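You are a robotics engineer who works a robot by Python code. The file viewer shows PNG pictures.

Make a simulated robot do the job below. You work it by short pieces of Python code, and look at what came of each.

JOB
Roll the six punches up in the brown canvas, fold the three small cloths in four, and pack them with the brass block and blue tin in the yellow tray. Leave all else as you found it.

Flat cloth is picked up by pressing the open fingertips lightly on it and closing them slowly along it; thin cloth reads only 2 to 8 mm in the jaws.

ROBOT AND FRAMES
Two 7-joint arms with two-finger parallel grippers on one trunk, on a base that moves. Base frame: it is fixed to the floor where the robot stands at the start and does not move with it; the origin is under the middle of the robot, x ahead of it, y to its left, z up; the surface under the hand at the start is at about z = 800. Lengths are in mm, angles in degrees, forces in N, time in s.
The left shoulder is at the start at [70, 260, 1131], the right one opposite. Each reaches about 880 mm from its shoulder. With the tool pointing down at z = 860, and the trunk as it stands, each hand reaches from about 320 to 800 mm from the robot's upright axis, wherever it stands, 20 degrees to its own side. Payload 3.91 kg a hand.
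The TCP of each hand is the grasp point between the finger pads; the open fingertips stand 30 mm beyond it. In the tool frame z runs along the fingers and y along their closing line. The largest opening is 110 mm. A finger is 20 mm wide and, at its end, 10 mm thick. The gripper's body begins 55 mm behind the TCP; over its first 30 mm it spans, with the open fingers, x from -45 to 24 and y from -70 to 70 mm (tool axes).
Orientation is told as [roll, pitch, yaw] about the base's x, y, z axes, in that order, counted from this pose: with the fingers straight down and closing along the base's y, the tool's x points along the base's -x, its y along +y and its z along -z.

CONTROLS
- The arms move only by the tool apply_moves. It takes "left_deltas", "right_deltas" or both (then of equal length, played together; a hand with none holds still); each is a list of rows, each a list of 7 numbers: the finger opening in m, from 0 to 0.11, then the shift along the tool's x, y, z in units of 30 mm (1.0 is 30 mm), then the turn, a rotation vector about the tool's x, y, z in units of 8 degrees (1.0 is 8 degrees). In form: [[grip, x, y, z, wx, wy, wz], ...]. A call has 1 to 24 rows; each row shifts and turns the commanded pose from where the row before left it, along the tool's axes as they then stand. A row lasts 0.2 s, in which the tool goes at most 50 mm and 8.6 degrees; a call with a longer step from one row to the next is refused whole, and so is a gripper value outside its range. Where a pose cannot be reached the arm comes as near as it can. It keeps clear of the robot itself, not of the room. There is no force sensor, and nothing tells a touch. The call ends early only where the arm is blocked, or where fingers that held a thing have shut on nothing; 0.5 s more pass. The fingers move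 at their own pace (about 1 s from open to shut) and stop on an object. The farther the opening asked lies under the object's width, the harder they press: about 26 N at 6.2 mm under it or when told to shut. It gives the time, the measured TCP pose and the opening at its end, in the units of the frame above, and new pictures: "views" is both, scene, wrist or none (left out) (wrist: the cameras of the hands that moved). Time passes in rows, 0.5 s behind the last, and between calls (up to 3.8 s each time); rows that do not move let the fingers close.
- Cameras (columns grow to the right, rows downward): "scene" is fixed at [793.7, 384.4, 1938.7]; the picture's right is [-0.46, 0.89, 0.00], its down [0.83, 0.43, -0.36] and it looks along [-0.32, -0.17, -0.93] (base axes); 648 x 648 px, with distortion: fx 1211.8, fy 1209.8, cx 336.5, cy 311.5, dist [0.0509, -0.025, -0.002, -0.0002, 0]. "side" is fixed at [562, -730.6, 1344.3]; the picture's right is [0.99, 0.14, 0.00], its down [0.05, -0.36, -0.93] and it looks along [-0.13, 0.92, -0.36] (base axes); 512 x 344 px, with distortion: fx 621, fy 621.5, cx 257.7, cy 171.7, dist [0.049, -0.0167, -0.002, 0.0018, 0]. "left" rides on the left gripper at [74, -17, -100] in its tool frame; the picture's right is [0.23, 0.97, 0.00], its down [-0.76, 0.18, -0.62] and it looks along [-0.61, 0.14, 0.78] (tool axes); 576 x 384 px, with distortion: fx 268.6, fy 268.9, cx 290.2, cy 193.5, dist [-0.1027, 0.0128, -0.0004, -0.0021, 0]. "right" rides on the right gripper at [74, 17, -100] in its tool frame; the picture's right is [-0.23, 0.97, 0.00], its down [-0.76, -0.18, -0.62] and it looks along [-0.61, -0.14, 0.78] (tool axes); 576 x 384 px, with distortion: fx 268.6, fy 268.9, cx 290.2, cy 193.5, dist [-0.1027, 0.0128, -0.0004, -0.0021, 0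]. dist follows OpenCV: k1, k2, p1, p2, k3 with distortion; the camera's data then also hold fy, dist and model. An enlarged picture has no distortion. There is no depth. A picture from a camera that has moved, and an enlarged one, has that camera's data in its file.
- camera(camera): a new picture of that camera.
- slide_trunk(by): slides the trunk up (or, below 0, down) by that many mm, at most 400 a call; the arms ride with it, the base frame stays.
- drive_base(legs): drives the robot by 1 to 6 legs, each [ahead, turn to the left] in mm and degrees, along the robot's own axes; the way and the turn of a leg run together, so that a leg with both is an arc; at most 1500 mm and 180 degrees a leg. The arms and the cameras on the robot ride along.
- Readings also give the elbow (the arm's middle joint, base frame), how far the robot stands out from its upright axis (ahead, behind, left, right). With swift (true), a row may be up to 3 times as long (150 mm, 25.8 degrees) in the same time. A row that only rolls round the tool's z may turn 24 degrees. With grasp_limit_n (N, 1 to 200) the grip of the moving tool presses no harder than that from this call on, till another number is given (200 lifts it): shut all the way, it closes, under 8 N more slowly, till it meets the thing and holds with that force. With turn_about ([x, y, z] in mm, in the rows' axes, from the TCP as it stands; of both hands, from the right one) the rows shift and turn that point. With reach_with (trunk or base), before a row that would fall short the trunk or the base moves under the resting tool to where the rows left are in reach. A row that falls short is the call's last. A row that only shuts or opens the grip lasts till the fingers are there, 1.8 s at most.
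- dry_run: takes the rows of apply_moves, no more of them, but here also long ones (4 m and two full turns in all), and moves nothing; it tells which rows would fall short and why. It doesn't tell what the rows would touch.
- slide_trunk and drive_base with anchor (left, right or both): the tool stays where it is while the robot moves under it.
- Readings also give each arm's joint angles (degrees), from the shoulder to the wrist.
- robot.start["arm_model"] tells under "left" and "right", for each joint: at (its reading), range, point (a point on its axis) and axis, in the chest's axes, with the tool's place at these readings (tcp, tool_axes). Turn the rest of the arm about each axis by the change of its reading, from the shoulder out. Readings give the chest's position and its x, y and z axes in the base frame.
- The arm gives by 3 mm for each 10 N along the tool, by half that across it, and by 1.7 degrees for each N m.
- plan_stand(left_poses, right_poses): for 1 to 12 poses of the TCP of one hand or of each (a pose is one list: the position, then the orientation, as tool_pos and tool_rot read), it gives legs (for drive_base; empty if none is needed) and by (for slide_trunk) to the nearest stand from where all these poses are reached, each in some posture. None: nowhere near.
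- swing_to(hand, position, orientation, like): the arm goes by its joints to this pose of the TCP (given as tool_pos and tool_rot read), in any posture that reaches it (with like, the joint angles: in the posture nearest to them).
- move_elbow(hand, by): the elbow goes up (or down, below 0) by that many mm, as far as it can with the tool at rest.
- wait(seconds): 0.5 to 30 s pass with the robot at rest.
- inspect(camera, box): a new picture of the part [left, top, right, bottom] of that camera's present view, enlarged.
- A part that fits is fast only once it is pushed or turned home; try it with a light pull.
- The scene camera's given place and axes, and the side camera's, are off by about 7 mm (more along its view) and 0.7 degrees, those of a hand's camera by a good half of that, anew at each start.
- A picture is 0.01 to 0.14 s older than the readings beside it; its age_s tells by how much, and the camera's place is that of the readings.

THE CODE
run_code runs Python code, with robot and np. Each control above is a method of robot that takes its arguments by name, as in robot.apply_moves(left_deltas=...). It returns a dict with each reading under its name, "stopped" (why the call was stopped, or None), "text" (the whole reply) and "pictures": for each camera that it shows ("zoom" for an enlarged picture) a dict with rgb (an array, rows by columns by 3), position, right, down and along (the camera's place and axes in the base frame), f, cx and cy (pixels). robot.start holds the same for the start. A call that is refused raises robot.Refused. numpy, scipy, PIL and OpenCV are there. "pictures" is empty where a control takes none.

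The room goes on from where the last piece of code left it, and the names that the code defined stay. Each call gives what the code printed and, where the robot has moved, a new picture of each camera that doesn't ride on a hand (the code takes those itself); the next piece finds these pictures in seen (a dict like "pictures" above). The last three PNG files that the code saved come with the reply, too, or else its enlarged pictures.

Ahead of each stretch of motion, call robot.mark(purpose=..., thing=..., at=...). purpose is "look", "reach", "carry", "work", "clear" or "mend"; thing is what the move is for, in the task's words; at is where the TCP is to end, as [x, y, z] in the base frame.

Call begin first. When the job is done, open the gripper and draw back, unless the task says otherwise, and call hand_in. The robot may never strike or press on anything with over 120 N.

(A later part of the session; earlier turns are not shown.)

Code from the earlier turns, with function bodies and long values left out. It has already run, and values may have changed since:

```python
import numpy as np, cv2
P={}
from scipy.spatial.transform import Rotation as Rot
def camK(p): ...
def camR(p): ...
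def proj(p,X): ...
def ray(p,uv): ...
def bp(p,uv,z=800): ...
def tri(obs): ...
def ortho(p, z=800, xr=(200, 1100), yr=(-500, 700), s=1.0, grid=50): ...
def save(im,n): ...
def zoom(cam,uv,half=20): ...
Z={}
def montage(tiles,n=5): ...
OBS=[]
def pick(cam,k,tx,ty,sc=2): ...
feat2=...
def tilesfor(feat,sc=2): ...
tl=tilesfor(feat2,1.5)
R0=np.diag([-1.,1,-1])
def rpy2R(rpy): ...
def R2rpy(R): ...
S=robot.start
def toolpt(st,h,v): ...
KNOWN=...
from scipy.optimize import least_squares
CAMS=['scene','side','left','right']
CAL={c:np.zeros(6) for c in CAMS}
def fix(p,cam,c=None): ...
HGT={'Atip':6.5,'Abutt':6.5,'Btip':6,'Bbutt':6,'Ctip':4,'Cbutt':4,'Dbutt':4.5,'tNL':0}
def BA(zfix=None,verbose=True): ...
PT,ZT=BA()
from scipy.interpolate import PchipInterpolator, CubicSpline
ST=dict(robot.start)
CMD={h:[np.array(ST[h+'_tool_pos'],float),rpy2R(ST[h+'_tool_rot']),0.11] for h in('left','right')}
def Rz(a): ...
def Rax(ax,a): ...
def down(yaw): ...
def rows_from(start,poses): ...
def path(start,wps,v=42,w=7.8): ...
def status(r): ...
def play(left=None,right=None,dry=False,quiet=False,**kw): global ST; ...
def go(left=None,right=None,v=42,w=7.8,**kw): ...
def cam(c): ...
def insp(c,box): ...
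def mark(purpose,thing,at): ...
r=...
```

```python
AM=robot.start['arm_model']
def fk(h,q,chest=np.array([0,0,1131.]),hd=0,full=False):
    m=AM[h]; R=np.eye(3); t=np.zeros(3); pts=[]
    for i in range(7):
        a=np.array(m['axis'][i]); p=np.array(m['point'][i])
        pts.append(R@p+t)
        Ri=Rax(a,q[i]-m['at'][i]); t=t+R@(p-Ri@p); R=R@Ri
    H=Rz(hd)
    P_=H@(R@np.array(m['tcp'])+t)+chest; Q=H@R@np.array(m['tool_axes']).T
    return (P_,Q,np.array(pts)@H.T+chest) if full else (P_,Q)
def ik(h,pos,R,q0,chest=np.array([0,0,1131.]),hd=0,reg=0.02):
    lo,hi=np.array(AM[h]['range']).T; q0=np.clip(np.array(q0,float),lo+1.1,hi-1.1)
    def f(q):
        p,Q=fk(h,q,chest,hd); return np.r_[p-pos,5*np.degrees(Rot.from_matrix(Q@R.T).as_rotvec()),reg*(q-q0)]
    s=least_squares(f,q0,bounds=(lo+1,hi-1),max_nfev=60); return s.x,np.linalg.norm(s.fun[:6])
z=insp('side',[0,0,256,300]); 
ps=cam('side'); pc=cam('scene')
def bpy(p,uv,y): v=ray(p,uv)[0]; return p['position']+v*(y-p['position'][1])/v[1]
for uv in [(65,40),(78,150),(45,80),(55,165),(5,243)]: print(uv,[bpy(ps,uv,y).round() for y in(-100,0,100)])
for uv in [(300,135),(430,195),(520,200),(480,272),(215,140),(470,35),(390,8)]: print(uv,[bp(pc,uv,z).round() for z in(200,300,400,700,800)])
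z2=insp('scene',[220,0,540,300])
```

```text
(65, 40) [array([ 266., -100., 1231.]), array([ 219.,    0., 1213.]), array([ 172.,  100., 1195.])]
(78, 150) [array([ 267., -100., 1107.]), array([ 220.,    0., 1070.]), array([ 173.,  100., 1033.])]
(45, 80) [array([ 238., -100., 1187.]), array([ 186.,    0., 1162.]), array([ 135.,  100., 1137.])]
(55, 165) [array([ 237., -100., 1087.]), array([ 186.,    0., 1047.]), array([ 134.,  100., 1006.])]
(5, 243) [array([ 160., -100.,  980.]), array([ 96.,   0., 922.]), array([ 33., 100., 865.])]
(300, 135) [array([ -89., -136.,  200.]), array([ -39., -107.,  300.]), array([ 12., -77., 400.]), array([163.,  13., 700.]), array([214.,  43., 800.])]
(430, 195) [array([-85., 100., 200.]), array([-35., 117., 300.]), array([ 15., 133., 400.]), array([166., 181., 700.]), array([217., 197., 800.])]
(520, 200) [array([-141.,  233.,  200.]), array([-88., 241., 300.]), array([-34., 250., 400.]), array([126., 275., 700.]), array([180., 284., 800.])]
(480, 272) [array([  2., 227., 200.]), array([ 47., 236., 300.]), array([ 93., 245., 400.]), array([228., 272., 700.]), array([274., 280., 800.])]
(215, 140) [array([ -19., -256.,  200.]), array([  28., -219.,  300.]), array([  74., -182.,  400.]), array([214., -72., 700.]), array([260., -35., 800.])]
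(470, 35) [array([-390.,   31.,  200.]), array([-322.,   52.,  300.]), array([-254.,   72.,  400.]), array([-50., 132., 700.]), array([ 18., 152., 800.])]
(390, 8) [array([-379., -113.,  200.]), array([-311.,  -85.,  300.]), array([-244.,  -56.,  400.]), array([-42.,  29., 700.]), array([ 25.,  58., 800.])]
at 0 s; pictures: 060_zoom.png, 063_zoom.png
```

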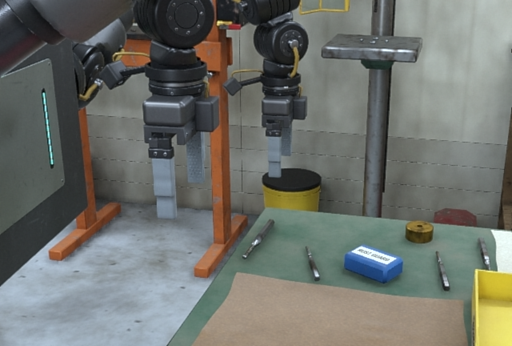

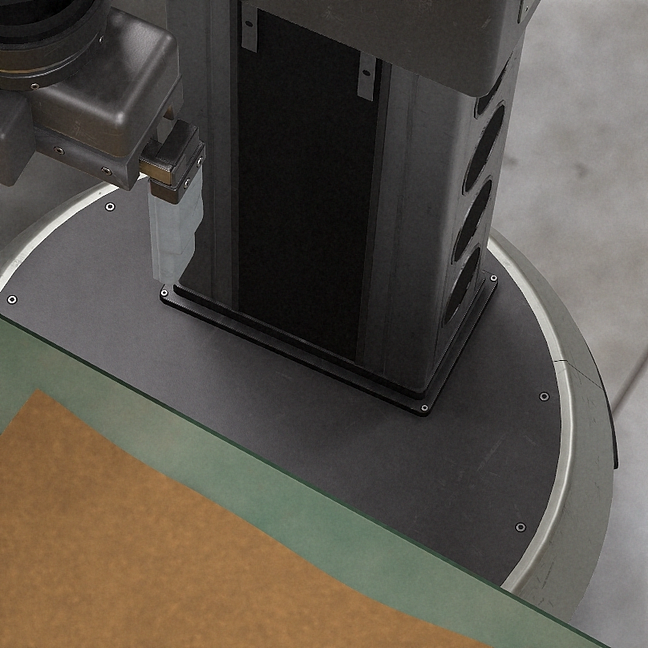

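```python
CY=-5.6
U=Rz(CY)@np.array([1.,0,0]); V=Rz(CY)@np.array([0,1.,0]); EZ=np.array([0,0,1.])
C0=np.array([307.1,152.9,0])
def cw(u,v,z): return C0+u*U+v*V+z*EZ
def rollR(t,yaw=-90): return Rax(V,t)@down(CY+yaw)   # t>0: top of hand leans away from the robot
for h in('left','right'):
  for u in(110,170,230):
    for yaw in(-90,90):
        poses=[[cw(u,0,900),rollR(0,yaw/2),.05],[cw(u,0,880),rollR(0,yaw),.05],[cw(u,0,845),rollR(-50,yaw),.05],[cw(u,0,845),rollR(0,yaw),.05],[cw(u,0,845),rollR(50,yaw),.05]]
        try:
            r=robot.dry_run(**{h+'_deltas':rows_from(CMD[h],poses)}); print(h,u,yaw,r['text'][:230])
        except robot.Refused as e: print(h,u,yaw,e)
```

```text
left 110 -90 left hand would fall short: row 1, 2, 3, 4, 5 (row 1: joint 1, 2 at its end (1 is at the shoulder); short by 80.0 mm and 12.0 degrees; another posture of the arm reaches the last pose; with reach_with the robot looks for a place f
left 110 90 left hand would fall short: row 1, 2, 3, 4, 5 (row 1: joint 2, 7 at its end (1 is at the shoulder); short by 237.0 mm and 28.0 degrees; another posture of the arm reaches the last pose; with reach_with the robot looks for a place 
left 170 -90 left hand would fall short: row 1, 2, 3, 4, 5 (row 1: joint 1, 2 at its end (1 is at the shoulder); short by 96.0 mm and 14.0 degrees; the last pose is in reach with the trunk moved by 200.0 mm; with reach_with the robot looks for
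left 170 90 left hand would fall short: row 1, 2, 3, 4, 5 (row 1: joint 7 at its end (1 is at the shoulder); short by 250.0 mm and 28.0 degrees; the last pose is in reach with the trunk moved by -100.0 mm; with reach_with the robot looks for 
left 230 -90 left hand would fall short: row 1, 2, 3, 4, 5 (row 1: joint 1, 2 at its end (1 is at the shoulder); short by 123.0 mm and 17.0 degrees; no clear posture reaches the last pose from here; it does with the base 100.0 mm ahead and 0.0
left 230 90 left hand would fall short: row 1, 2, 3, 4, 5 (row 1: joint 7 at its end (1 is at the shoulder); short by 261.0 mm and 27.0 degrees; no clear posture reaches the last pose from here; it does with the base 100.0 mm ahead and 0.0 to
right 110 -90 right hand would fall short: row 3, 4, 5 (row 3: joint 2, 5 at its end (1 is at the shoulder); short by 26.0 mm and 37.0 degrees; the last pose is in reach with the trunk moved by -50.0 mm; with reach_with the robot looks for a pl
right 110 90 right hand would fall short: row 1, 2, 3, 4, 5 (row 1: the arm would meet the robot's body; short by 76.0 mm and 14.0 degrees; the last pose is in reach with the trunk moved by -50.0 mm; with reach_with the robot looks for a place
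right 170 -90 right hand would fall short: row 3, 4, 5 (row 3: joint 2, 5 at its end (1 is at the shoulder); short by 19.0 mm and 27.0 degrees; the last pose is in reach with the trunk moved by -100.0 mm; with reach_with the robot looks for a p
right 170 90 right hand would fall short: row 1, 2, 3, 4, 5 (row 1: the arm would meet the robot's body; short by 104.0 mm and 17.0 degrees; the last pose is in reach with the trunk moved by -150.0 mm; with reach_with the robot looks for a pla
right 230 -90 right hand would fall short: row 1, 2, 3, 4, 5 (row 1: joint 2 at its end (1 is at the shoulder); short by 17.0 mm and 3.0 degrees; no clear posture reaches the last pose from here; it does with the base 100.0 mm ahead and 0.0 to 
right 230 90 right hand would fall short: row 1, 2, 3, 4, 5 (row 1: the arm would meet the robot's body; short by 137.0 mm and 19.0 degrees; no clear posture reaches the last pose from here; it does with the base 100.0 mm ahead and 0.0 to the
at 0 s; pictures: scene, side
```

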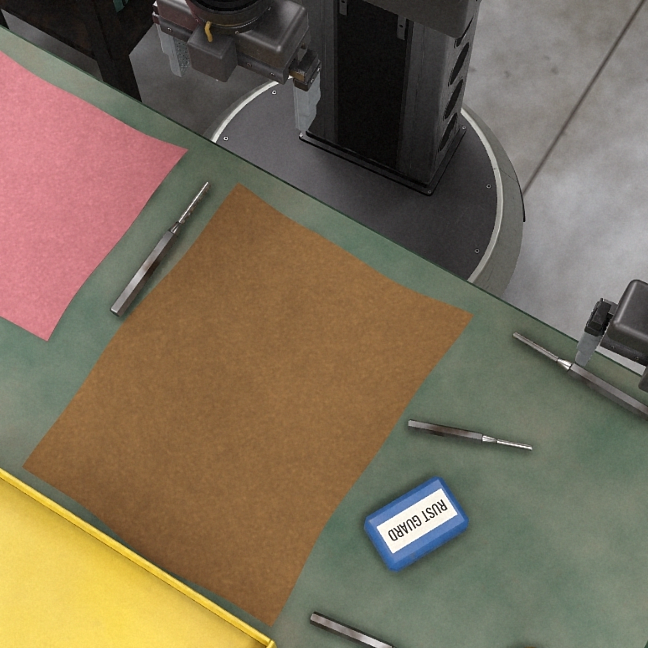

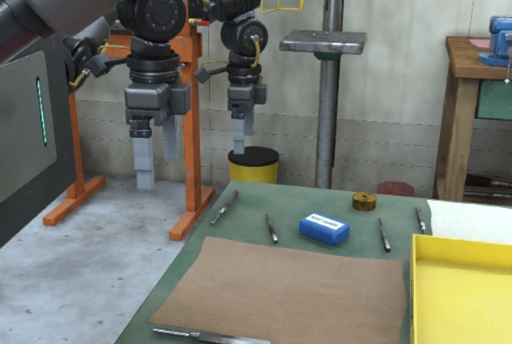

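```python
import time
def fkfast(h):
    m=AM[h]; A=np.array(m['axis']);A/=np.linalg.norm(A,axis=1,keepdims=True); Pp=np.array(m['point']); at=np.array(m['at']); tcp=np.array(m['tcp']); TA=np.array(m['tool_axes']).T
    u,s,vt=np.linalg.svd(TA);TA=u@vt
    Ks=np.array([[[0,-a[2],a[1]],[a[2],0,-a[0]],[-a[1],a[0],0]] for a in A]); K2=Ks@Ks; I=np.eye(3)
    def f(q):
        d=np.radians(q-at); Rs=I+np.sin(d)[:,None,None]*Ks+(1-np.cos(d))[:,None,None]*K2
        R=I;t=np.zeros(3);pts=np.empty((7,3));ax=np.empty((7,3))
        for i in range(7):
            pts[i]=R@Pp[i]+t; ax[i]=R@A[i]; t=t+R@(Pp[i]-Rs[i]@Pp[i]); R=R@Rs[i]
        p=R@tcp+t
        return p,R@TA,pts,ax
    return f
FK={h:fkfast(h) for h in AM}
LIM={h:np.array(AM[h]['range']).T for h in AM}
def ik(h,pos,R,q0,chest=(0,0,1131.),hd=0,cen=0.0,it=60):
    H=Rz(hd); pos=H.T@(np.array(pos)-np.array(chest)); R=H.T@R; lo,hi=LIM[h]; q=np.clip(np.array(q0,float),lo+1,hi-1)
    for k in range(it):
        p,Q,pts,ax=FK[h](q); e=np.r_[pos-p,300*cv2.Rodrigues(R@Q.T)[0].ravel()]
        if np.linalg.norm(e)<0.3 and (cen==0 or k>it//2): break
        J=np.vstack([np.cross(ax,p-pts).T,300*ax.T])*np.pi/180
        W=np.ones(7)
        for _ in range(3):
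            Jw=J*W; Ji=Jw.T@np.linalg.inv(Jw@Jw.T+0.02*np.eye(6)); dq=W*(Ji@e)
            if cen and k<=it//2:
                g=cen*(1/np.maximum(q-lo,3)**2-1/np.maximum(hi-q,3)**2)*2000; g=np.clip(g,-5,5); dq+=W*((np.eye(7)-Ji@Jw)@g)
            b=((q<=lo+1)&(dq<0))|((q>=hi-1)&(dq>0))
            if not b.any(): break
            W[b]=0
        dq*=min(1,15/max(np.abs(dq).max(),1e-9)); q=np.clip(q+dq,lo+1,hi-1)
    p,Q,pts,ax=FK[h](q); e=np.linalg.norm(np.r_[pos-p,300*cv2.Rodrigues(R@Q.T)[0].ravel()])
    return q,e,H@pts[3]+chest
def margin(h,q): lo,hi=LIM[h]; return np.minimum(q-lo,hi-q).min()
rng=np.random.default_rng(0)
def postures(h,pos,R,chest=(0,0,1131.),hd=0,n=25):
    out=[];lo,hi=LIM[h]
    for i in range(n):
        q,e,el=ik(h,pos,R,rng.uniform(lo,hi),chest,hd,cen=1,it=100)
        if e<1 and not any(np.abs(q-o[0]).max()<20 for o in out): out.append((q,el))
    return sorted(out,key=lambda o:-margin(h,o[0]))
t0=time.time()
for cz in(1131,1050):
  print('chest',cz)
  for nm,h,pos,R in[('B','left',[337,460,830],down(-96)),('place','left',cw(110,0,833),rollR(0)),('place+','left',cw(110,0,833),rollR(0,90)),('E','left',[728,470,830],down(-90)),
     ('-50','left',cw(140,0,845),rollR(-50)),('+50','left',cw(140,0,845),rollR(50)),('R-50','right',cw(140,0,845),rollR(-50)),('R0','right',cw(140,0,845),rollR(0)),('R+50','right',cw(140,0,845),rollR(50))]:
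    for q,el in postures(h,pos,R,(0,0,cz))[:3]: print(' ',nm,q.round(),el.round(),margin(h,q).round())
print(time.time()-t0)
```

```text
chest 1131
  B [111.   3. 125. 130.  49.  -4.  49.] [ 427.  308. 1251.] 14.0
  B [-41. 122.   6. 130. -45.  -4.  46.] [ 224.  581. 1263.] 14.0
  B [  94.   78. -103.  130.  -82.   -5.   45.] [ 175.  625. 1131.] 2.0
  place [ 106.   17. -121.  123.  -60.   -1.   96.] [ 430.  345. 1216.] 21.0
  place+ [ 106.   17. -121.  123.  -60.   -1.  -84.] [ 430.  345. 1216.] 21.0
  -50 [ 57.  36. -97. 140.  16. -99. -13.] [338. 460. 951.] 4.0
  -50 [ 20.  25. -45. 140. -17. -99. -26.] [210. 401. 808.] 4.0
  -50 [  8.  10. -23. 140. -36. -97. -34.] [150. 313. 764.] 4.0
  +50 [ 101.   -5. -146.   72.  -67.   73.   53.] [ 443.  209. 1181.] 1.0
  R0 [  95.  -22. -102.   71.  -78.    9.  -81.] [ 409.  -91. 1154.] 1.0
chest 1050
  B [124.   0. 119. 133.  47.   8.  46.] [ 391.  288. 1251.] 11.0
  B [-23. 123.   4. 133. -54.   8.  48.] [ 179.  577. 1228.] 11.0
  B [ 137.   75. -135.  134.  -83.    8.   48.] [ 166.  620. 1120.] 1.0
  place [ 118.   18. -119.  126.  -59.   11.   99.] [ 402.  352. 1210.] 18.0
  place+ [ 118.   18. -119.  126.  -59.   11.  -81.] [ 402.  352. 1210.] 18.0
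  E [  82.   18.    2.   10.    0.  -93. -108.] [ 431.  375. 1034.] 8.0
  +50 [ 112.   -5. -146.   77.  -71.   80.   50.] [ 428.  208. 1164.] 1.0
  R0 [ 112.  -22. -108.   77.  -69.   26.  -74.] [ 389.  -91. 1167.] 1.0
  R+50 [  96.  -22. -141.   43.   33.   95.  -11.] [ 414. -101. 1064.] 1.0
9.818596601486206
at 0 s; pictures: none, as the robot has not moved
```

```python
def track(h,poses,q0,chest,hd=0,cen=1):
    q=np.array(q0,float);ms=[];qs=[];els=[]
    for p,R in poses:
        q2,e,el=ik(h,p,R,q,chest,hd,cen=cen,it=16)
        if e>1: q2,e,el=ik(h,p,R,q2,chest,hd)
        ms.append(margin(h,q2) if e<1 else -e); q=q2; qs.append(q); els.append(el)
    return np.array(ms),np.array(qs),np.array(els)
t0=time.time()
for cz in(1131,1230,1330,1420):
  for dy in (0,-120):
    row=[]
    for u in (70,110,170,230):
        best=(-999,None)
        c=(0,dy,cz)
        for q,el in postures('left',cw(u,0,845),rollR(0),c,n=6)[:3]:
            m1,q1,e1=track('left',[(cw(u,0,845),rollR(t)) for t in np.linspace(0,-50,6)],q,c)
            m2,q2,e2=track('left',[(cw(u,0,845),rollR(t)) for t in np.linspace(0,50,6)],q,c)
            s=min(m1.min(),m2.min())
            if s>best[0]: best=(s,(round(m1.min()),round(m2.min()),q.round().astype(int).tolist()))
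        row.append(best[1])
    print(cz,dy,row)
print(time.time()-t0)
```

```text
1131 0 [None, (-36, 6, [108, 17, -120, 124, -60, 1, 97]), (-1, -17, [107, 16, -121, 110, -61, 6, 86]), None]
1131 -120 [(-55, 5, [109, 38, -124, 137, -64, -5, 87]), (-25, 2, [108, 37, -123, 128, -64, -1, 81]), None, None]
1230 0 [(-87, 13, [92, 16, -122, 123, -62, -15, 97]), (-42, 3, [92, 17, -121, 115, -61, -11, 90]), (-3, -36, [92, 16, -120, 102, -61, -4, 79]), (23, -85, [91, 13, -119, 87, -61, 3, 69])]
1230 -120 [(3, 5, [91, 38, -123, 127, -63, -18, 79]), None, (18, -23, [92, 33, -120, 106, -62, -6, 65]), (23, -63, [91, 29, -119, 92, -61, 0, 57])]
1330 0 [(10, 8, [75, 18, -120, 109, -61, -24, 83]), (5, -16, [76, 17, -118, 102, -61, -19, 77]), (6, -45, [16, 1, -29, 93, 28, -109, -94]), (11, -35, [23, -9, -2, 78, -33, -104, -58])]
1330 -120 [(20, 5, [73, 39, -116, 113, -60, -26, 65]), (25, -3, [74, 36, -115, 106, -59, -21, 61]), (6, -58, [11, -2, 4, 98, -8, -109, -91]), (-20, -98, [87, -22, 138, 82, 41, 3, 112])]
1420 0 [(2, -33, [59, 19, -112, 92, -58, -30, 65]), (21, -7, [6, 0, -29, 88, 38, -94, -105]), (18, -36, [14, -5, -23, 76, 34, -91, -106]), (16, -80, [22, -8, -15, 63, 15, -86, -94])]
1420 -120 [(30, -20, [57, 37, -107, 97, -54, -30, 48]), (21, -17, [1, -1, 4, 93, -13, -94, -87]), (19, -23, [11, 0, -6, 82, 22, -92, -112]), (20, -68, [21, -2, -4, 67, 22, -88, -114])]
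5.459500074386597
at 0 s; pictures: none, as the robot has not moved
```

```python
def leanR(t,lam,yaw=-90): return Rax(V,t)@Rax(U,-lam)@down(CY+yaw)  # lam>0: top of the hand leans to the left
t0=time.time(); RES=[]
for cz in(1131,1200,1280):
 for hd in(-25,0,25):
  for bx in(-60,0,60):
   for lam in(0,20):
        c=(bx,0,cz); best=(-999,None); pc_=cw(140,0,845)
        for q0 in([100,17,-120,115,-60,0,90],[16,1,-29,93,28,-100,-94]):
            q,e,el=ik('left',pc_,leanR(0,lam),q0,c,hd,cen=1)
            if e>1: continue
            m1,q1,e1=track('left',[(pc_,leanR(t,lam)) for t in np.linspace(0,-50,6)],q,c,hd)
            m2,q2,e2=track('left',[(pc_,leanR(t,lam)) for t in np.linspace(0,50,6)],q,c,hd)
            s=min(m1.min(),m2.min())
            if s>best[0]: best=(s,(round(m1.min()),round(m2.min()),q1[-1].round().astype(int).tolist(),q2[-1].round().astype(int).tolist()))
        RES.append((best[0],cz,hd,bx,lam,best[1]))
for r in sorted(RES,key=lambda r:-r[0])[:25]: print(r[1:])
print([r[1:] for r in RES if r[2]==0 and r[3]==0])
print(time.time()-t0)
```

```text
(1280, -25, -60, 20, (18, 22, [17, 64, -85, 124, 45, -43, -27], [77, 41, -125, 70, -62, 55, 54]))
(1280, 0, 60, 20, (17, 22, [20, 44, -86, 126, 34, -48, -44], [78, 14, -125, 74, -60, 50, 62]))
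(1200, 0, 0, 20, (13, 15, [42, 48, -87, 131, 6, -59, -13], [89, 10, -132, 70, -59, 65, 62]))
(1280, -25, 0, 20, (11, 20, [-2, 59, -74, 130, 56, -41, -47], [72, 49, -115, 86, -60, 43, 63]))
(1280, -25, -60, 0, (17, 11, [58, 48, -112, 126, -59, -94, 88], [80, 27, -135, 64, -73, 54, 46]))
(1280, 0, 0, 20, (24, 7, [36, 44, -93, 119, 21, -48, -24], [80, 4, -140, 55, -56, 69, 57]))
(1200, -25, -60, 20, (6, 20, [22, 71, -84, 138, 44, -52, -29], [88, 47, -125, 83, -64, 55, 61]))
(1280, -25, 60, 20, (5, 11, [-23, 49, -56, 134, 56, -35, -62], [65, 54, -108, 100, -58, 33, 70]))
(1200, 0, 60, 20, (5, 19, [5, 41, -51, 139, 2, -62, -39], [87, 19, -122, 87, -59, 51, 71]))
(1131, 0, 0, 20, (4, 17, [64, 47, -91, 140, -30, -64, 31], [97, 13, -130, 78, -60, 67, 67]))
(1131, 25, 60, 20, (14, 2, [72, 22, -100, 130, -31, -55, 30], [100, -21, -143, 63, -44, 83, 70]))
(1131, 0, -60, 20, (14, -3, [72, 46, -96, 130, -26, -54, 29], [97, 2, -146, 58, -58, 85, 56]))
(1280, -25, 0, 0, (-5, 15, [45, 49, -104, 132, -51, -104, 76], [79, 36, -126, 84, -69, 41, 61]))
(1200, 25, 60, 20, (22, -10, [57, 25, -98, 122, -12, -53, 1], [91, -22, -146, 58, -42, 79, 69]))
(1200, -25, 0, 20, (-10, 10, [-34, 38, -6, 143, 0, -53, -39], [84, 55, -117, 99, -61, 45, 71]))
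(1200, 0, -60, 20, (22, -15, [56, 46, -94, 122, -5, -52, 5], [88, -1, -146, 48, -62, 84, 50]))
(1200, -25, -60, 0, (-17, 4, [84, 50, -142, 139, -9, -94, 53], [89, 34, -130, 77, -80, 51, 50]))
(1280, 0, 60, 0, (-18, 9, [46, 28, -99, 125, -65, -99, 68], [82, -1, -138, 68, -67, 54, 57]))
(1131, -25, -60, 20, (-18, 15, [-3, 74, -35, 143, 0, -56, -1], [98, 50, -125, 91, -68, 57, 64]))
(1131, 0, 0, 0, (-19, 1, [107, -15, -146, 139, -83, -57, 162], [101, -5, -146, 72, -67, 73, 53]))
(1200, 0, 0, 0, (-25, 1, [94, -8, -146, 128, -83, -66, 150], [89, -8, -146, 56, -82, 70, 37]))
(1280, 0, 0, 0, (10, -26, [65, 21, -115, 118, -64, -87, 84], [77, -11, -146, 42, -83, 67, 32]))
(1131, 0, 60, 20, (-29, 13, [44, 50, -89, 143, 8, -69, -14], [95, 22, -120, 95, -58, 55, 78]))
(1131, 25, 0, 20, (24, -31, [75, 19, -100, 119, -28, -46, 28], [99, -22, -146, 55, -31, 88, 79]))
(1280, 25, 60, 20, (27, -32, [46, 25, -100, 111, 3, -44, -17], [80, -22, -146, 50, -51, 72, 59]))
[(1131, 0, 0, 0, (-19, 1, [107, -15, -146, 139, -83, -57, 162], [101, -5, -146, 72, -67, 73, 53])), (1131, 0, 0, 20, (4, 17, [64, 47, -91, 140, -30, -64, 31], [97, 13, -130, 78, -60, 67, 67])), (1200, 0, 0, 0, (-25, 1, [94, -8, -146, 128, -83, -66, 150], [89, -8, -146, 56, -82, 70, 37])), (1200, 0, 0, 20, (13, 15, [42, 48, -87, 131, 6, -59, -13], [89, 10, -132, 70, -59, 65, 62])), (1280, 0, 0, 0, (10, -26, [65, 21, -115, 118, -64, -87, 84], [77, -11, -146, 42, -83, 67, 32])), (1280, 0, 0, 20, (24, 7, [36, 44, -93, 119, 21, -48, -24], [80, 4, -140, 55, -56, 69, 57]))]
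4.243513107299805
at 0 s; pictures: none, as the robot has not moved
```

```python
za=insp('left',[270,0,370,66]); zb=insp('right',[0,0,330,130]); zc=insp('scene',[0,0,220,220])
pl=cam('left');pr=cam('right')
for z in(0,300,700): print(z,bp(pl,(314,19),z).round(), bp(pr,(175,15),z).round(), bp(pr,(200,31),z).round(), bp(pr,(145,40),z).round(),bp(pc,(140,97),z).round())
```

```text
0 [347. 546.   0.] [ 206. -369.    0.] [ 283. -299.    0.] [ 252. -525.    0.] [-129. -497.   -0.]
300 [330. 518. 300.] [ 216. -256.  300.] [ 273. -204.  300.] [ 250. -371.  300.] [  13. -360.  300.]
700 [307. 481. 700.] [ 229. -105.  700.] [259. -77. 700.] [ 247. -165.  700.] [ 203. -179.  700.]
at 0 s; pictures: 077_zoom.png, 078_zoom.png, 079_zoom.png
```

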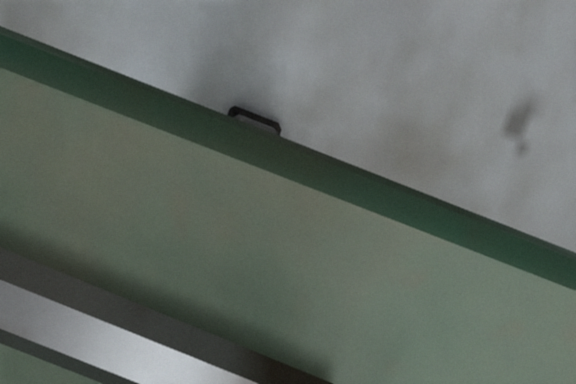

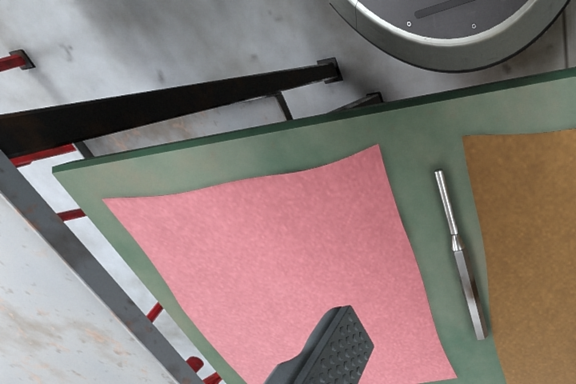

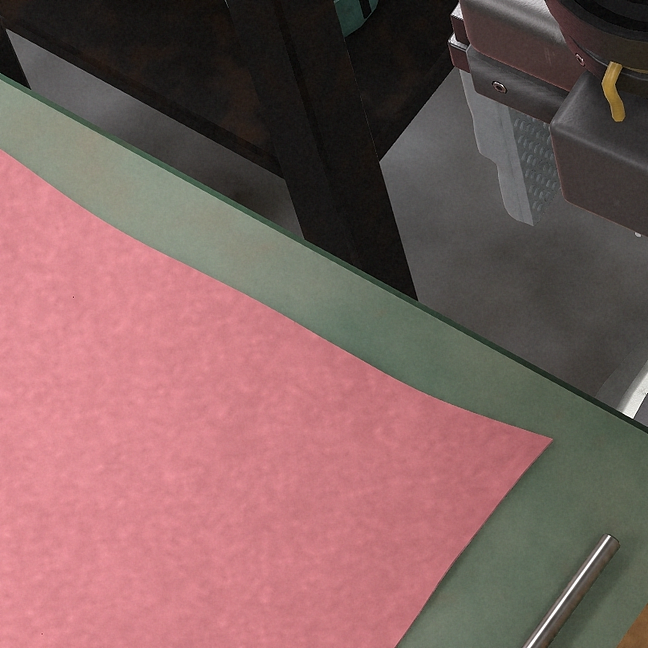

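```python
pts=np.array([bp(zb,uv,30) for uv in [(333,10),(370,48),(410,67),(450,72),(500,62),(540,42),(570,10)]])
A_=np.c_[2*pts[:,:2],np.ones(len(pts))]; s_=np.linalg.lstsq(A_,(pts[:,:2]**2).sum(1),rcond=None)[0]; print('base circle',s_[:2],np.sqrt(s_[2]+s_[0]**2+s_[1]**2),pts.round())
QS={'left':[100,17,-120,115,-60,0,90],'right':[100,17,-120,115,-60,0,-90]}
for bx,cz in[(100,1131),(130,1131),(130,1080),(160,1131),(160,1200)]:
    print(bx,cz);c=(bx,0,cz)
    for nm,h,pos,R in[('B','left',[337,460,830],down(-96)),('C','left',[445,320,830],down(-75)),('D','left',[655,320,830],down(-88)),('E','left',[735,450,830],down(-90)),('place','left',cw(255,0,833),rollR(0)),
      ('flapL','left',cw(350,75,830),down(CY)),('flapR','right',cw(350,-75,830),down(CY)),('flapR2','right',cw(230,-75,850),Rax(V,-40)@down(CY)),('A','right',[440,-24,830],down(-4.6)),('placeR','right',cw(255,0,833),rollR(0)),
      ('-50','left',cw(250,0,845),leanR(-50,15)),('+50','left',cw(250,0,845),leanR(50,15))]:
        o=postures(h,pos,R,c,n=8)
        print('  ',nm,[(q.round().astype(int).tolist(),round(margin(h,q))) for q,el in o[:2]])
```

```text
base circle [-58.13049275  -4.43604154] 348.0982310271676 [[ 114. -302.   30.]
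 [ 192. -254.   30.]
 [ 245. -180.   30.]
 [ 275.  -94.   30.]
 [ 284.   23.   30.]
 [ 270.  119.   30.]
 [ 231.  191.   30.]]
100 1131
   B [([-42, 141, -35, 143, 0, -18, 34], 1)]
   C [([-58, 143, 25, 140, -41, -12, 98], 4), ([105, 51, -123, 141, -69, -10, 101], 3)]
   D [([103, 36, -122, 93, -65, 10, 58], 19), ([105, -20, 126, 94, 59, 12, 110], 3)]
   E [([99, 4, 127, 56, 62, 28, 116], 20), ([97, 33, -123, 52, -70, 22, 21], 14)]
   place [([105, 15, -120, 113, -60, 4, 89], 24)]
   flapL []
   flapR []
   flapR2 []
   A [([105, -5, -116, 125, -59, -2, -140], 18)]
   placeR []
   -50 [([89, 31, -119, 139, -42, -71, 69], 5)]
   +50 []
130 1131
   B []
   C []
   D [([104, 39, -122, 100, -66, 6, 62], 18), ([106, -22, 126, 101, 58, 9, 105], 1)]
   E [([101, 1, 125, 69, 60, 23, 108], 22), ([98, 40, -118, 64, -71, 15, 26], 13)]
   place [([105, 15, -120, 119, -60, 1, 95], 24)]
   flapL []
   flapR [([105, -13, -125, 79, -54, 21, -170], 2)]
   flapR2 []
   A [([106, -8, -116, 129, -59, -4, -133], 15)]
   placeR [([102, -22, -114, 81, -63, 15, -70], 1)]
   -50 [([67, 42, -114, 143, 25, -79, -11], 1), ([-1, 4, -28, 143, 28, -88, -101], 1)]
   +50 [([98, 11, -129, 83, -60, 64, 70], 18)]
130 1080
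   B []
   C []
   D [([-61, 146, 42, 104, -54, 16, 67], 1), ([113, -22, 127, 104, 59, 15, 103], 1)]
   E [([105, 40, -122, 67, -74, 19, 26], 10), ([-65, 146, 31, 74, -52, 31, 40], 1)]
   place [([113, 16, -119, 122, -60, 8, 97], 22)]
   flapL [([109, 23, -119, 101, -66, 13, 160], 12)]
   flapR [([113, -13, -126, 82, -51, 27, -167], 5)]
   flapR2 []
   A []
   placeR []
   -50 []
   +50 []
160 1131
   B []
   C []
   D [([104, 42, -122, 108, -66, 4, 66], 18), ([-65, 146, 37, 110, -48, 8, 71], 1)]
   E [([103, -1, 125, 79, 58, 19, 101], 22), ([100, 45, -120, 76, -70, 12, 31], 14)]
   place []
   flapL [([103, 24, -120, 106, -64, 5, 164], 8)]
   flapR [([106, -12, -124, 86, -54, 18, -165], 7)]
   flapR2 []
   A []
   placeR [([102, -22, -112, 87, -64, 13, -65], 1)]
   -50 []
   +50 []
160 1200
   B [([106, 38, 137, 143, 38, -31, 14], 1), ([-21, 103, -34, 143, -40, -31, 30], 1)]
   C []
   D [([98, -22, 128, 104, 54, 0, 103], 1)]
   E [([94, -1, 124, 73, 58, 13, 106], 22), ([92, 43, -120, 71, -63, 10, 30], 21)]
   place [([95, 14, -121, 119, -61, -10, 96], 23)]
   flapL [([92, 24, -116, 100, -64, -3, 159], 13)]
   flapR [([96, -13, -125, 80, -55, 11, -170], 2)]
   flapR2 []
   A [([94, -12, -121, 127, -61, -15, -132], 11)]
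   placeR [([89, -22, -112, 80, -69, 3, -72], 1)]
   -50 [([-9, 20, -29, 138, -4, -69, -59], 6), ([-4, 25, -42, 138, 17, -69, -69], 6)]
   +50 [([89, 13, -126, 83, -61, 54, 69], 21)]
at 0 s; pictures: none, as the robot has not moved
```

```python
SEEDS=[[100,17,-120,115,-60,0],[90,35,-115,60,-70,15],[70,10,-100,110,-60,-20],[100,-10,-120,80,-60,10],[40,45,-90,130,0,-55],[90,10,-132,70,-59,65]]
def best(h,pos,R,c=(0,0,1131),hd=0,seeds=SEEDS,j7s=(-90,0,90)):
    b=(-999,None,None)
    for s in seeds:
        for j7 in j7s:
            q,e,el=ik(h,pos,R,s+[j7],c,hd,cen=1,it=50)
            m=margin(h,q) if e<1 else -e
            if m>b[0]: b=(m,q,el)
        if b[0]>15: break
    return b
def show(items,c,hd=0):
    print('stand',c,hd)
    for nm,h,pos,R in items:
        m,q,el=best(h,pos,R,c,hd); print('   %-7s'%nm,round(m),q.round().astype(int).tolist(),el.round())
picks=[('B','left',[337,460,830],down(-96)),('C','left',[445,320,830],down(-75)),('D','left',[655,320,830],down(-88)),('E','left',[735,440,830],down(-90)),('place','left',cw(110,0,833),rollR(0)),('A','right',[440,-24,830],down(-4.6)),('placeR','right',cw(110,0,833),rollR(0))]
flap=[('flapL','left',cw(30,70,830),rollR(0)),('flapR','right',cw(30,-70,830),rollR(0,-270)),('flapL2','left',cw(140,70,845),rollR(40)),('flapR2','right',cw(140,-70,845),rollR(40,-270)),('-50','left',cw(130,0,845),leanR(-50,15)),('+50','left',cw(140,0,845),leanR(50,15))]
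show(picks,(0,0,1131));show(picks,(50,0,1131));show(picks,(50,0,1080))
show(flap,(0,0,1131));show(flap,(0,0,1220));show(flap,(50,0,1250))
```

```text
stand (0, 0, 1131) 0
   B       6 [108, 77, -120, 130, -78, -5, 45] [ 179.  623. 1150.]
   C       18 [106, 45, -122, 120, -66, -1, 86] [ 348.  511. 1191.]
   D       17 [98, 22, -124, 58, -67, 23, 40] [ 429.  378. 1164.]
   E       -40 [91, 15, -146, 21, -55, 51, 25] [ 440.  343. 1111.]
   place   21 [105, 17, -120, 123, -61, -1, 96] [ 430.  346. 1214.]
   A       13 [107, -2, -122, 107, -55, 8, -159] [ 436. -222. 1226.]
   placeR  1 [92, -22, -100, 76, -80, 4, -76] [ 409.  -90. 1136.]
stand (50, 0, 1131) 0
   B       3 [107, 84, -118, 138, -81, -7, 47] [ 186.  634. 1136.]
   C       14 [103, 49, -119, 130, -70, -5, 93] [ 383.  530. 1179.]
   D       19 [101, 30, -124, 77, -65, 16, 50] [ 458.  425. 1182.]
   E       1 [92, 17, -146, 23, -62, 50, 19] [ 488.  353. 1116.]
   place   11 [107, 15, -122, 133, -59, -6, 107] [ 481.  330. 1224.]
   A       21 [106, -2, -118, 116, -58, 2, -150] [ 487. -219. 1220.]
   placeR  -3 [90, -22, -97, 86, -83, 0, -66] [ 459.  -90. 1127.]
stand (50, 0, 1080) 0
   B       -3 [144, 81, -146, 142, -83, 2, 51] [ 184.  631. 1124.]
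   C       11 [120, 46, -131, 133, -63, 3, 95] [ 371.  517. 1202.]
   D       16 [107, 30, -124, 79, -68, 19, 51] [ 450.  426. 1165.]
   E       -1 [97, 17, -146, 26, -68, 51, 16] [ 487.  355. 1100.]
   place   8 [116, 15, -121, 136, -56, 2, 109] [ 461.  333. 1229.]
   A       22 [113, -1, -116, 119, -57, 9, -148] [ 472. -225. 1218.]
   placeR  1 [98, -22, -94, 88, -83, 7, -64] [ 456.  -90. 1124.]
stand (0, 0, 1131) 0
   flapL   3 [110, 25, -132, 141, -55, -12, 100] [ 408.  398. 1234.]
   flapR   5 [102, -18, -109, 108, -65, 4, 130] [ 416. -117. 1192.]
   flapL2  7 [105, 9, -140, 84, -66, 55, 57] [ 440.  301. 1206.]
   flapR2  5 [99, -18, -131, 62, -52, 67, 93] [ 421. -122. 1168.]
   -50     2 [88, 37, -127, 142, -11, -74, 39] [ 387.  467. 1101.]
   +50     15 [97, 9, -130, 75, -69, 67, 59] [ 447.  296. 1159.]
stand (0, 0, 1220) 0
   flapL   12 [87, 30, -120, 132, -67, -23, 92] [ 410.  426. 1187.]
   flapR   5 [85, -18, -112, 100, -70, -8, 122] [ 420. -119. 1179.]
   flapL2  5 [89, 10, -130, 70, -79, 44, 46] [ 447.  299. 1193.]
   flapR2  1 [89, -22, -140, 52, -46, 67, 92] [ 413. -101. 1188.]
   -50     14 [45, 43, -103, 130, 37, -64, -33] [ 273.  498. 1005.]
   +50     13 [86, 4, -134, 61, -70, 65, 51] [ 447.  265. 1173.]
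stand (50, 0, 1250) 0
   flapL   8 [82, 26, -127, 136, -65, -33, 99] [ 465.  405. 1186.]
   flapR   3 [79, -20, -114, 102, -72, -15, 128] [ 456. -102. 1171.]
   flapL2  14 [89, 13, -133, 85, -65, 39, 60] [ 493.  323. 1221.]
   flapR2  5 [82, -18, -125, 58, -62, 50, 84] [ 467. -122. 1183.]
   -50     12 [13, 40, -77, 132, 45, -58, -63] [197. 478. 949.]
   +50     19 [83, 11, -128, 75, -62, 53, 63] [ 491.  309. 1186.]
at 0 s; pictures: none, as the robot has not moved
```

```python
gA=PT['Abutt']+0.42*(PT['Atip']-PT['Abutt']); gB=PT['Bbutt']+0.42*(PT['Btip']-PT['Bbutt'])
L=[([gB[0],gB[1],905],down(-96.7),0.03)]; Rr=[([gA[0],gA[1],905],down(-4.6),0.026,12)]
r=go(left=L,right=Rr,dry=True)
if 'every row' in r['text']:
    mark('reach','punches',[gB[0],gB[1],833])
    r=go(left=L,right=Rr)
    pl=cam('left');pr=cam('right')
    save(cv2.resize(pl['rgb'],None,fx=2,fy=2,interpolation=cv2.INTER_CUBIC),'l');save(cv2.resize(pr['rgb'],None,fx=2,fy=2,interpolation=cv2.INTER_CUBIC),'r')
```

```text
every row is in reach
left [333.8, 430.5, 904.4] [-0.1, 0.0, -96.8] gap 29.9 err [-0.1  0.  -0.6] q [-28.9, 123.2, 11.9, 137.6, -55.1, 5.0, 54.3]
right [410.9, -21.4, 905.5] [0.1, 0.2, -4.4] gap 25.8 err [0.7 0.  0.5] q [111.5, 1.9, -108.6, 114.4, -64.9, 12.6, -153.8]
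t 3.1 stopped None chest [0.2, 0.4, 1130.1]
at 3 s; pictures: scene, side, l.png, r.png
```

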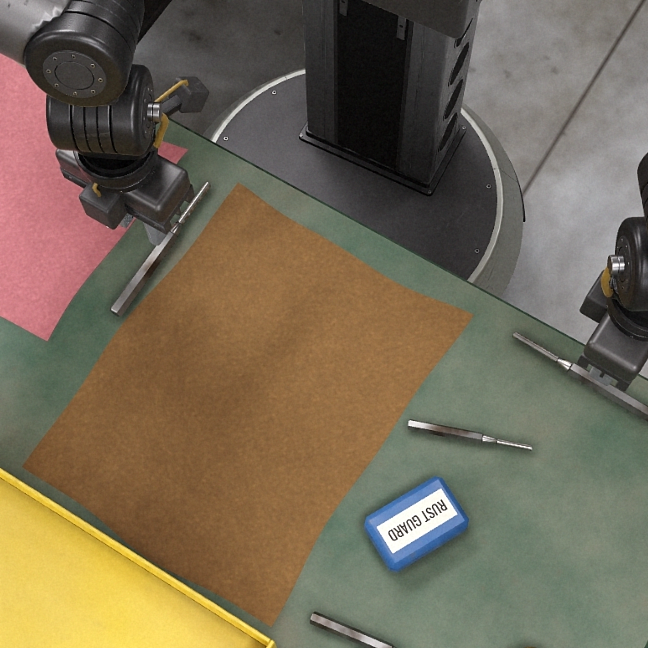

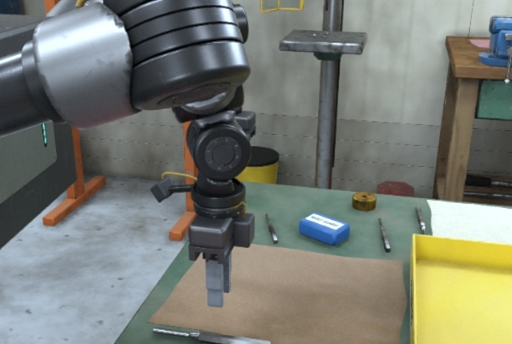

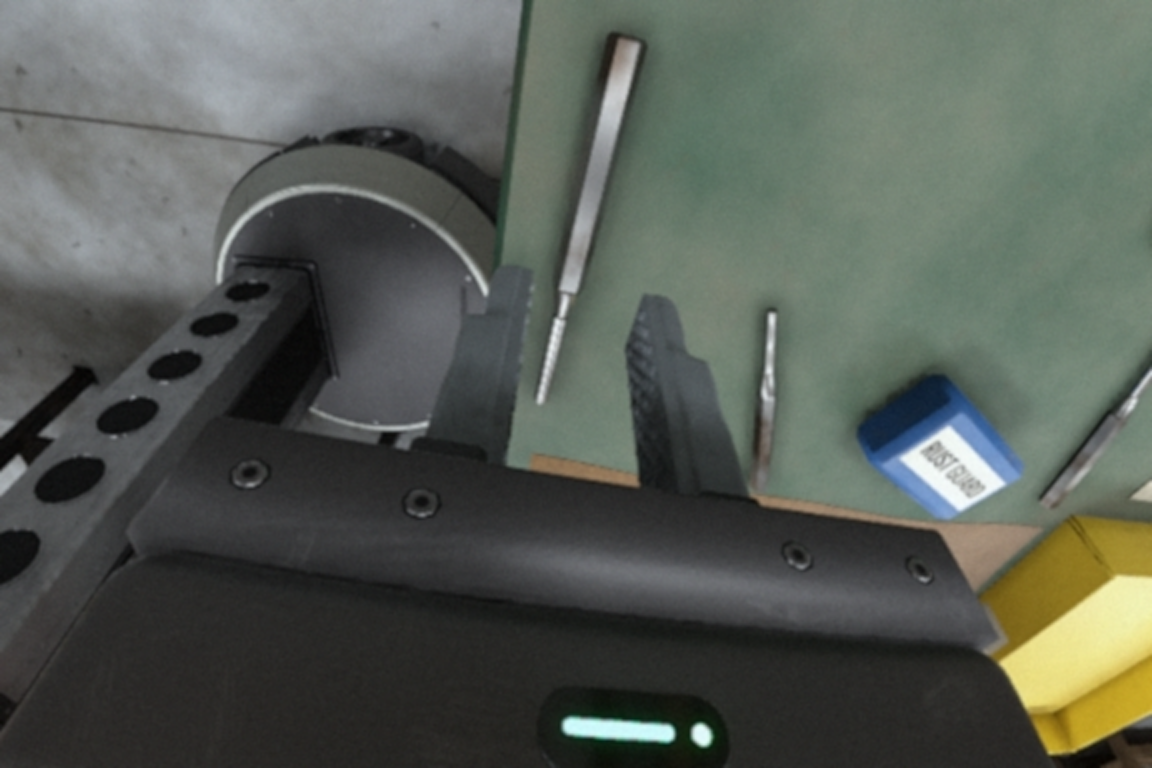

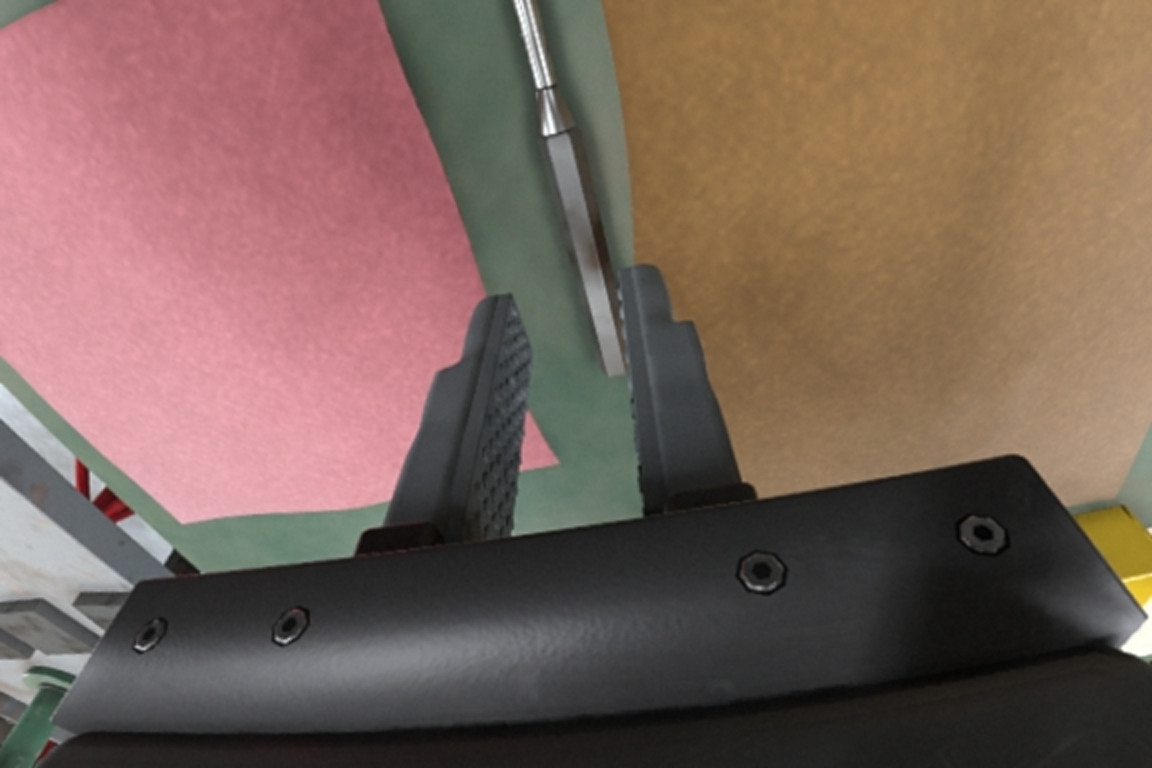

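```python
def tiles3d(items,sc=1.5):
    tiles=[];cur={}
    for c,k,X in items:
        if c not in cur: cur[c]=cam(c)
        uv=proj(cur[c],X)
        z=zoom(c,uv,half=54 if c=='scene' else 45); q=proj(fix(z,c),X); Z[c,k]=(z,q)
        M=np.array([[sc,0,120-sc*q[0]],[0,sc,120-sc*q[1]]],float)
        t=cv2.warpAffine(z['rgb'],M,(240,240),flags=cv2.INTER_CUBIC)
        for i in range(0,240,20):
            cv2.line(t,(i,0),(i,5),(0,255,255),1);cv2.line(t,(0,i),(5,i),(0,255,255),1)
        cv2.drawMarker(t,(120,120),(0,255,255),cv2.MARKER_CROSS,10,1)
        cv2.putText(t,c+' '+k,(8,232),0,0.5,(255,255,255),1); tiles.append(t)
    return tiles
it=[('left',k,PT[k]) for k in['Bbutt','Btip','Ctip','cNL','Dbutt']]+[('right',k,PT[k]) for k in['pFL','Abutt','cFL']]
FT={}
for h in('left','right'):
    g=ST[h+'_finger_gap']/2
    for s in(-1,1):
        FT[h,'f%d'%s]=toolpt(ST,h,[9.5,s*g,30]); it.append((h,'f%d'%s,FT[h,'f%d'%s]))
FT['side','fR3']=toolpt(ST,'right',[0,-12.9-6,30]); it.append(('side','fR3',FT['side','fR3']))
save(montage(tiles3d(it)),'m')
```

```text
at 3 s; pictures: m.png
```

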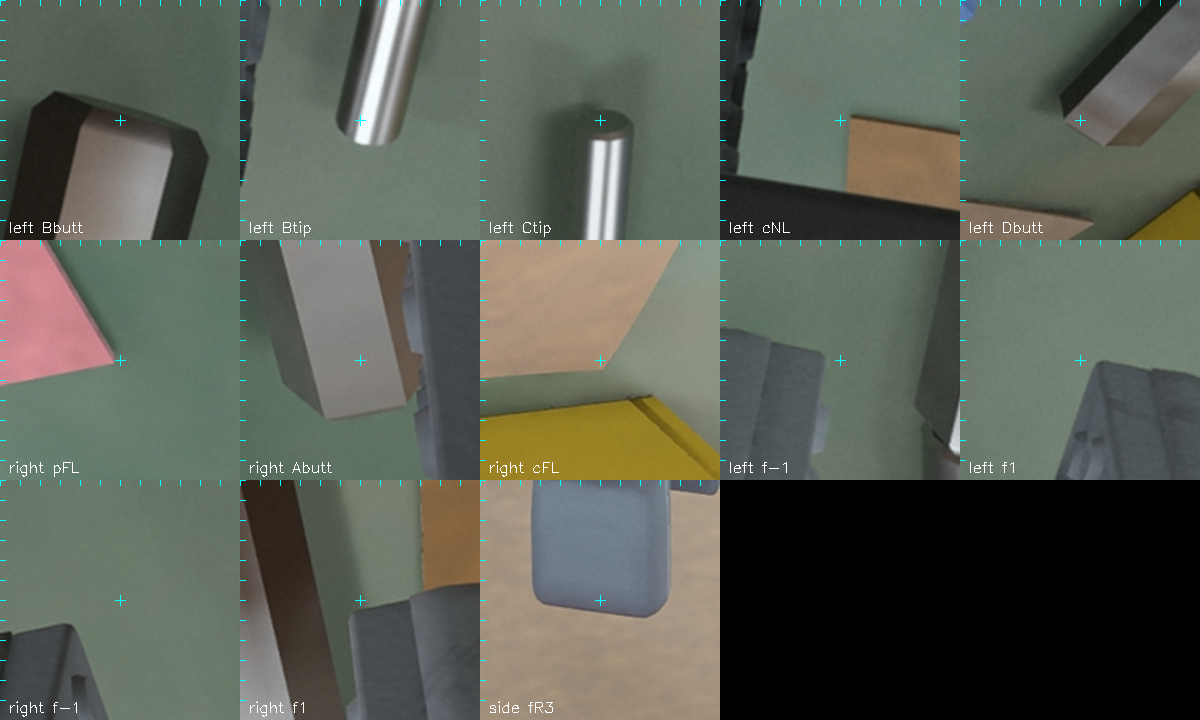

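```python
for c,k,a,b in [('left','Bbutt',122,124),('left','Btip',368,122),('left','Ctip',608,125),('left','cNL',851,117),('left','Dbutt',1092,122),('right','pFL',115,362),('right','Abutt',355,368),('right','cFL',604,370),
 ('left','f-1',825,353),('left','f1',1099,361),('right','f-1',73,624),('right','f1',350,613),('side','fR3',597,611)]: pick(c,k,a,b,1.5)
for h in('left','right'):
    g=ST[h+'_finger_gap']/2+0.5
    for s in(-1,1): KNOWN[h,'f%d'%s]=toolpt(ST,h,[9.5,s*g,30])
KNOWN['side','fR3']=FT['side','fR3']
PT,ZT=BA()
pl=cam('left');pr=cam('right')
save(np.hstack([ortho(pl,806,(280,400),(320,520),4,10),ortho(pr,806,(370,490),(-70,30),4,10)]),'m')
```

```text
scene [-1.110e+00 -7.520e+00  1.294e+01 -6.500e-01  1.000e-02 -4.500e-01]
side [ 0.17  0.53 -0.5   0.33 -0.17  0.48]
left [-0.14  0.41 -7.31  0.04  0.09  0.09]
right [ 3.14 -1.75  7.88  0.15  0.48  0.08]
zt 800.82 0.69
Abutt [480.9 -26.3 806.3] [0.7 0.7 0.9]
Atip [312.7 -12.6 807.5] [0.6 0.7 0.7]
Bbutt [341.9 496.  806.5] [0.3 0.3 0.9]
Btip [323.4 339.2 806.6] [0.3 0.4 0.7]
Cbutt [453.3 285.2 805.1] [0.4 0.5 0.7]
Ctip [421.9 401.1 806. ] [0.3 0.4 0.7]
Dbutt [657.5 285.7 805.5] [0.6 0.6 0.8]
cFL [681.3 256.2 803.1] [0.6 0.6 0.8]
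cFR [655.9 -25.7 802.1] [0.9 0.8 1. ]
cNL [320.1 294.5 801.6] [0.3 0.4 0.7]
cNR [294.6  12.5 802.1] [0.5 0.6 0.7]
pFL [536.3 -71.6 802.6] [0.8 0.7 0.9]
pNL [284.5 -53.3 802.5] [0.6 0.8 1.1]
tNL [316.1 582.2 800.5] [0.4 0.7 1. ]
[('scene', 'Abutt', [1.7, 0.1]), ('scene', 'Cbutt', [0.2, -1.7]), ('right', 'Abutt', [-1.5, 2.1])]
at 3 s; pictures: m.png
```

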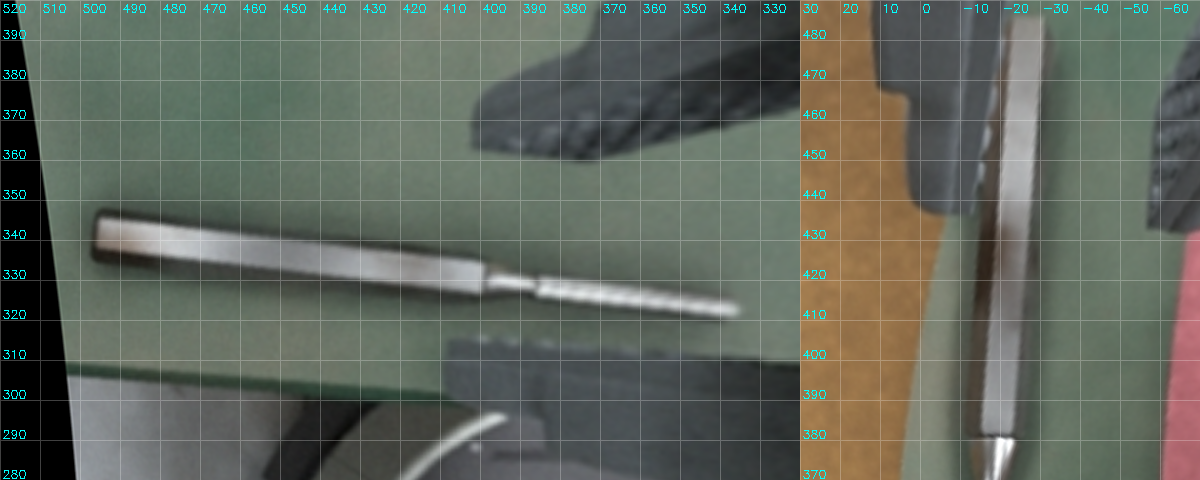

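```python
gA=np.array([410.3,-20.6]); gB=np.array([334.0,431.5])
mark('reach','punches',[*gB,833.5])
Lp=path(CMD['left'],[([*gB,860],None,0.026),([*gB,838],None,None),([*gB,833.5],None,None)])
Rp=path(CMD['right'],[([*gA,860],None,0.023),([*gA,838],None,None),([*gA,834],None,None)])
play(Lp,Rp)
r=go(left=[(None,None,0.0)],right=[(None,None,0.0)])
```

```text
left [333.4, 431.2, 832.8] [-0.1, 0.0, -96.8] gap 25.8 err [-0.6 -0.3 -0.7] q [-45.2, 122.1, 13.5, 134.0, -48.8, -6.3, 51.5]
right [410.7, -20.9, 834.5] [0.1, 0.2, -4.4] gap 23.1 err [ 0.4 -0.3  0.5] q [103.9, -0.5, -114.9, 111.6, -61.7, 4.3, -155.5]
t 4.4 stopped None chest [-0.2, 0.1, 1130.8]
left [333.7, 431.5, 832.5] [-0.1, 0.0, -96.8] gap 12.9 err [-0.3  0.  -1. ] q [-45.2, 122.1, 13.5, 134.0, -48.8, -6.3, 51.4]
right [410.9, -20.7, 834.4] [0.1, 0.2, -4.4] gap 13.9 err [ 0.6 -0.1  0.4] q [103.9, -0.5, -114.9, 111.6, -61.7, 4.3, -155.5]
t 5.2 stopped None chest [0.2, 0.2, 1130.8]
at 5 s; pictures: scene, side
```

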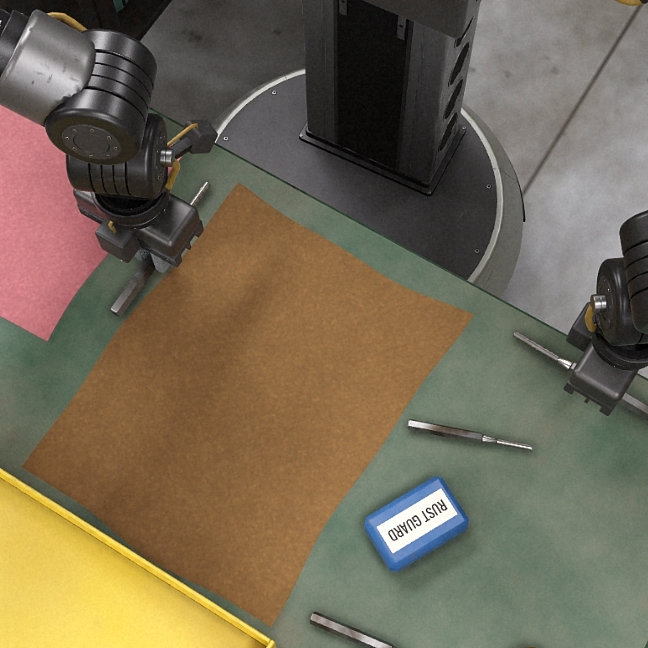

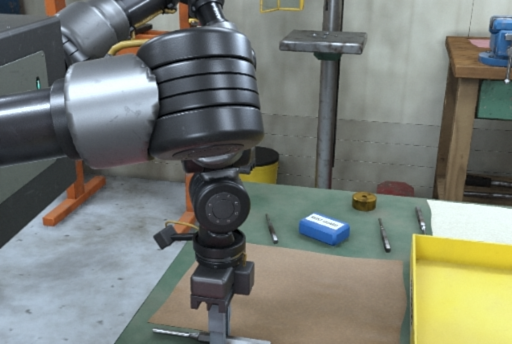

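```python
pA=cw(102,0,836)
Rw=[([*gA,865],down(-8),None),(cw(102,-60,880),down(-70),None),(pA+[0,0,14],down(CY-90),None),(pA,None,None,2)]
Lw=[([*gB,905],None,None,3)]
r=go(left=Lw,right=Rw,dry=True)
if 'every row' in r['text']:
    mark('carry','punch',pA)
    go(left=Lw,right=Rw)
    pr=cam('right'); save(cv2.resize(pr['rgb'],None,fx=2,fy=2,interpolation=cv2.INTER_CUBIC),'r')
```

```text
every row is in reach
left [334.1, 431.8, 904.1] [-0.1, -0.1, -96.8] gap 12.9 err [ 0.1  0.3 -0.9] q [-28.8, 123.2, 11.6, 137.4, -54.9, 5.0, 54.1]
right [408.4, 143.7, 836.5] [0.0, -0.1, -95.2] gap 13.9 err [-0.2  0.8  0.5] q [97.6, -23.0, -106.0, 79.9, -72.5, 10.1, -71.2]
t 8.6 stopped None chest [0.4, 0.6, 1130.8]
at 9 s; pictures: scene, side, r.png
```

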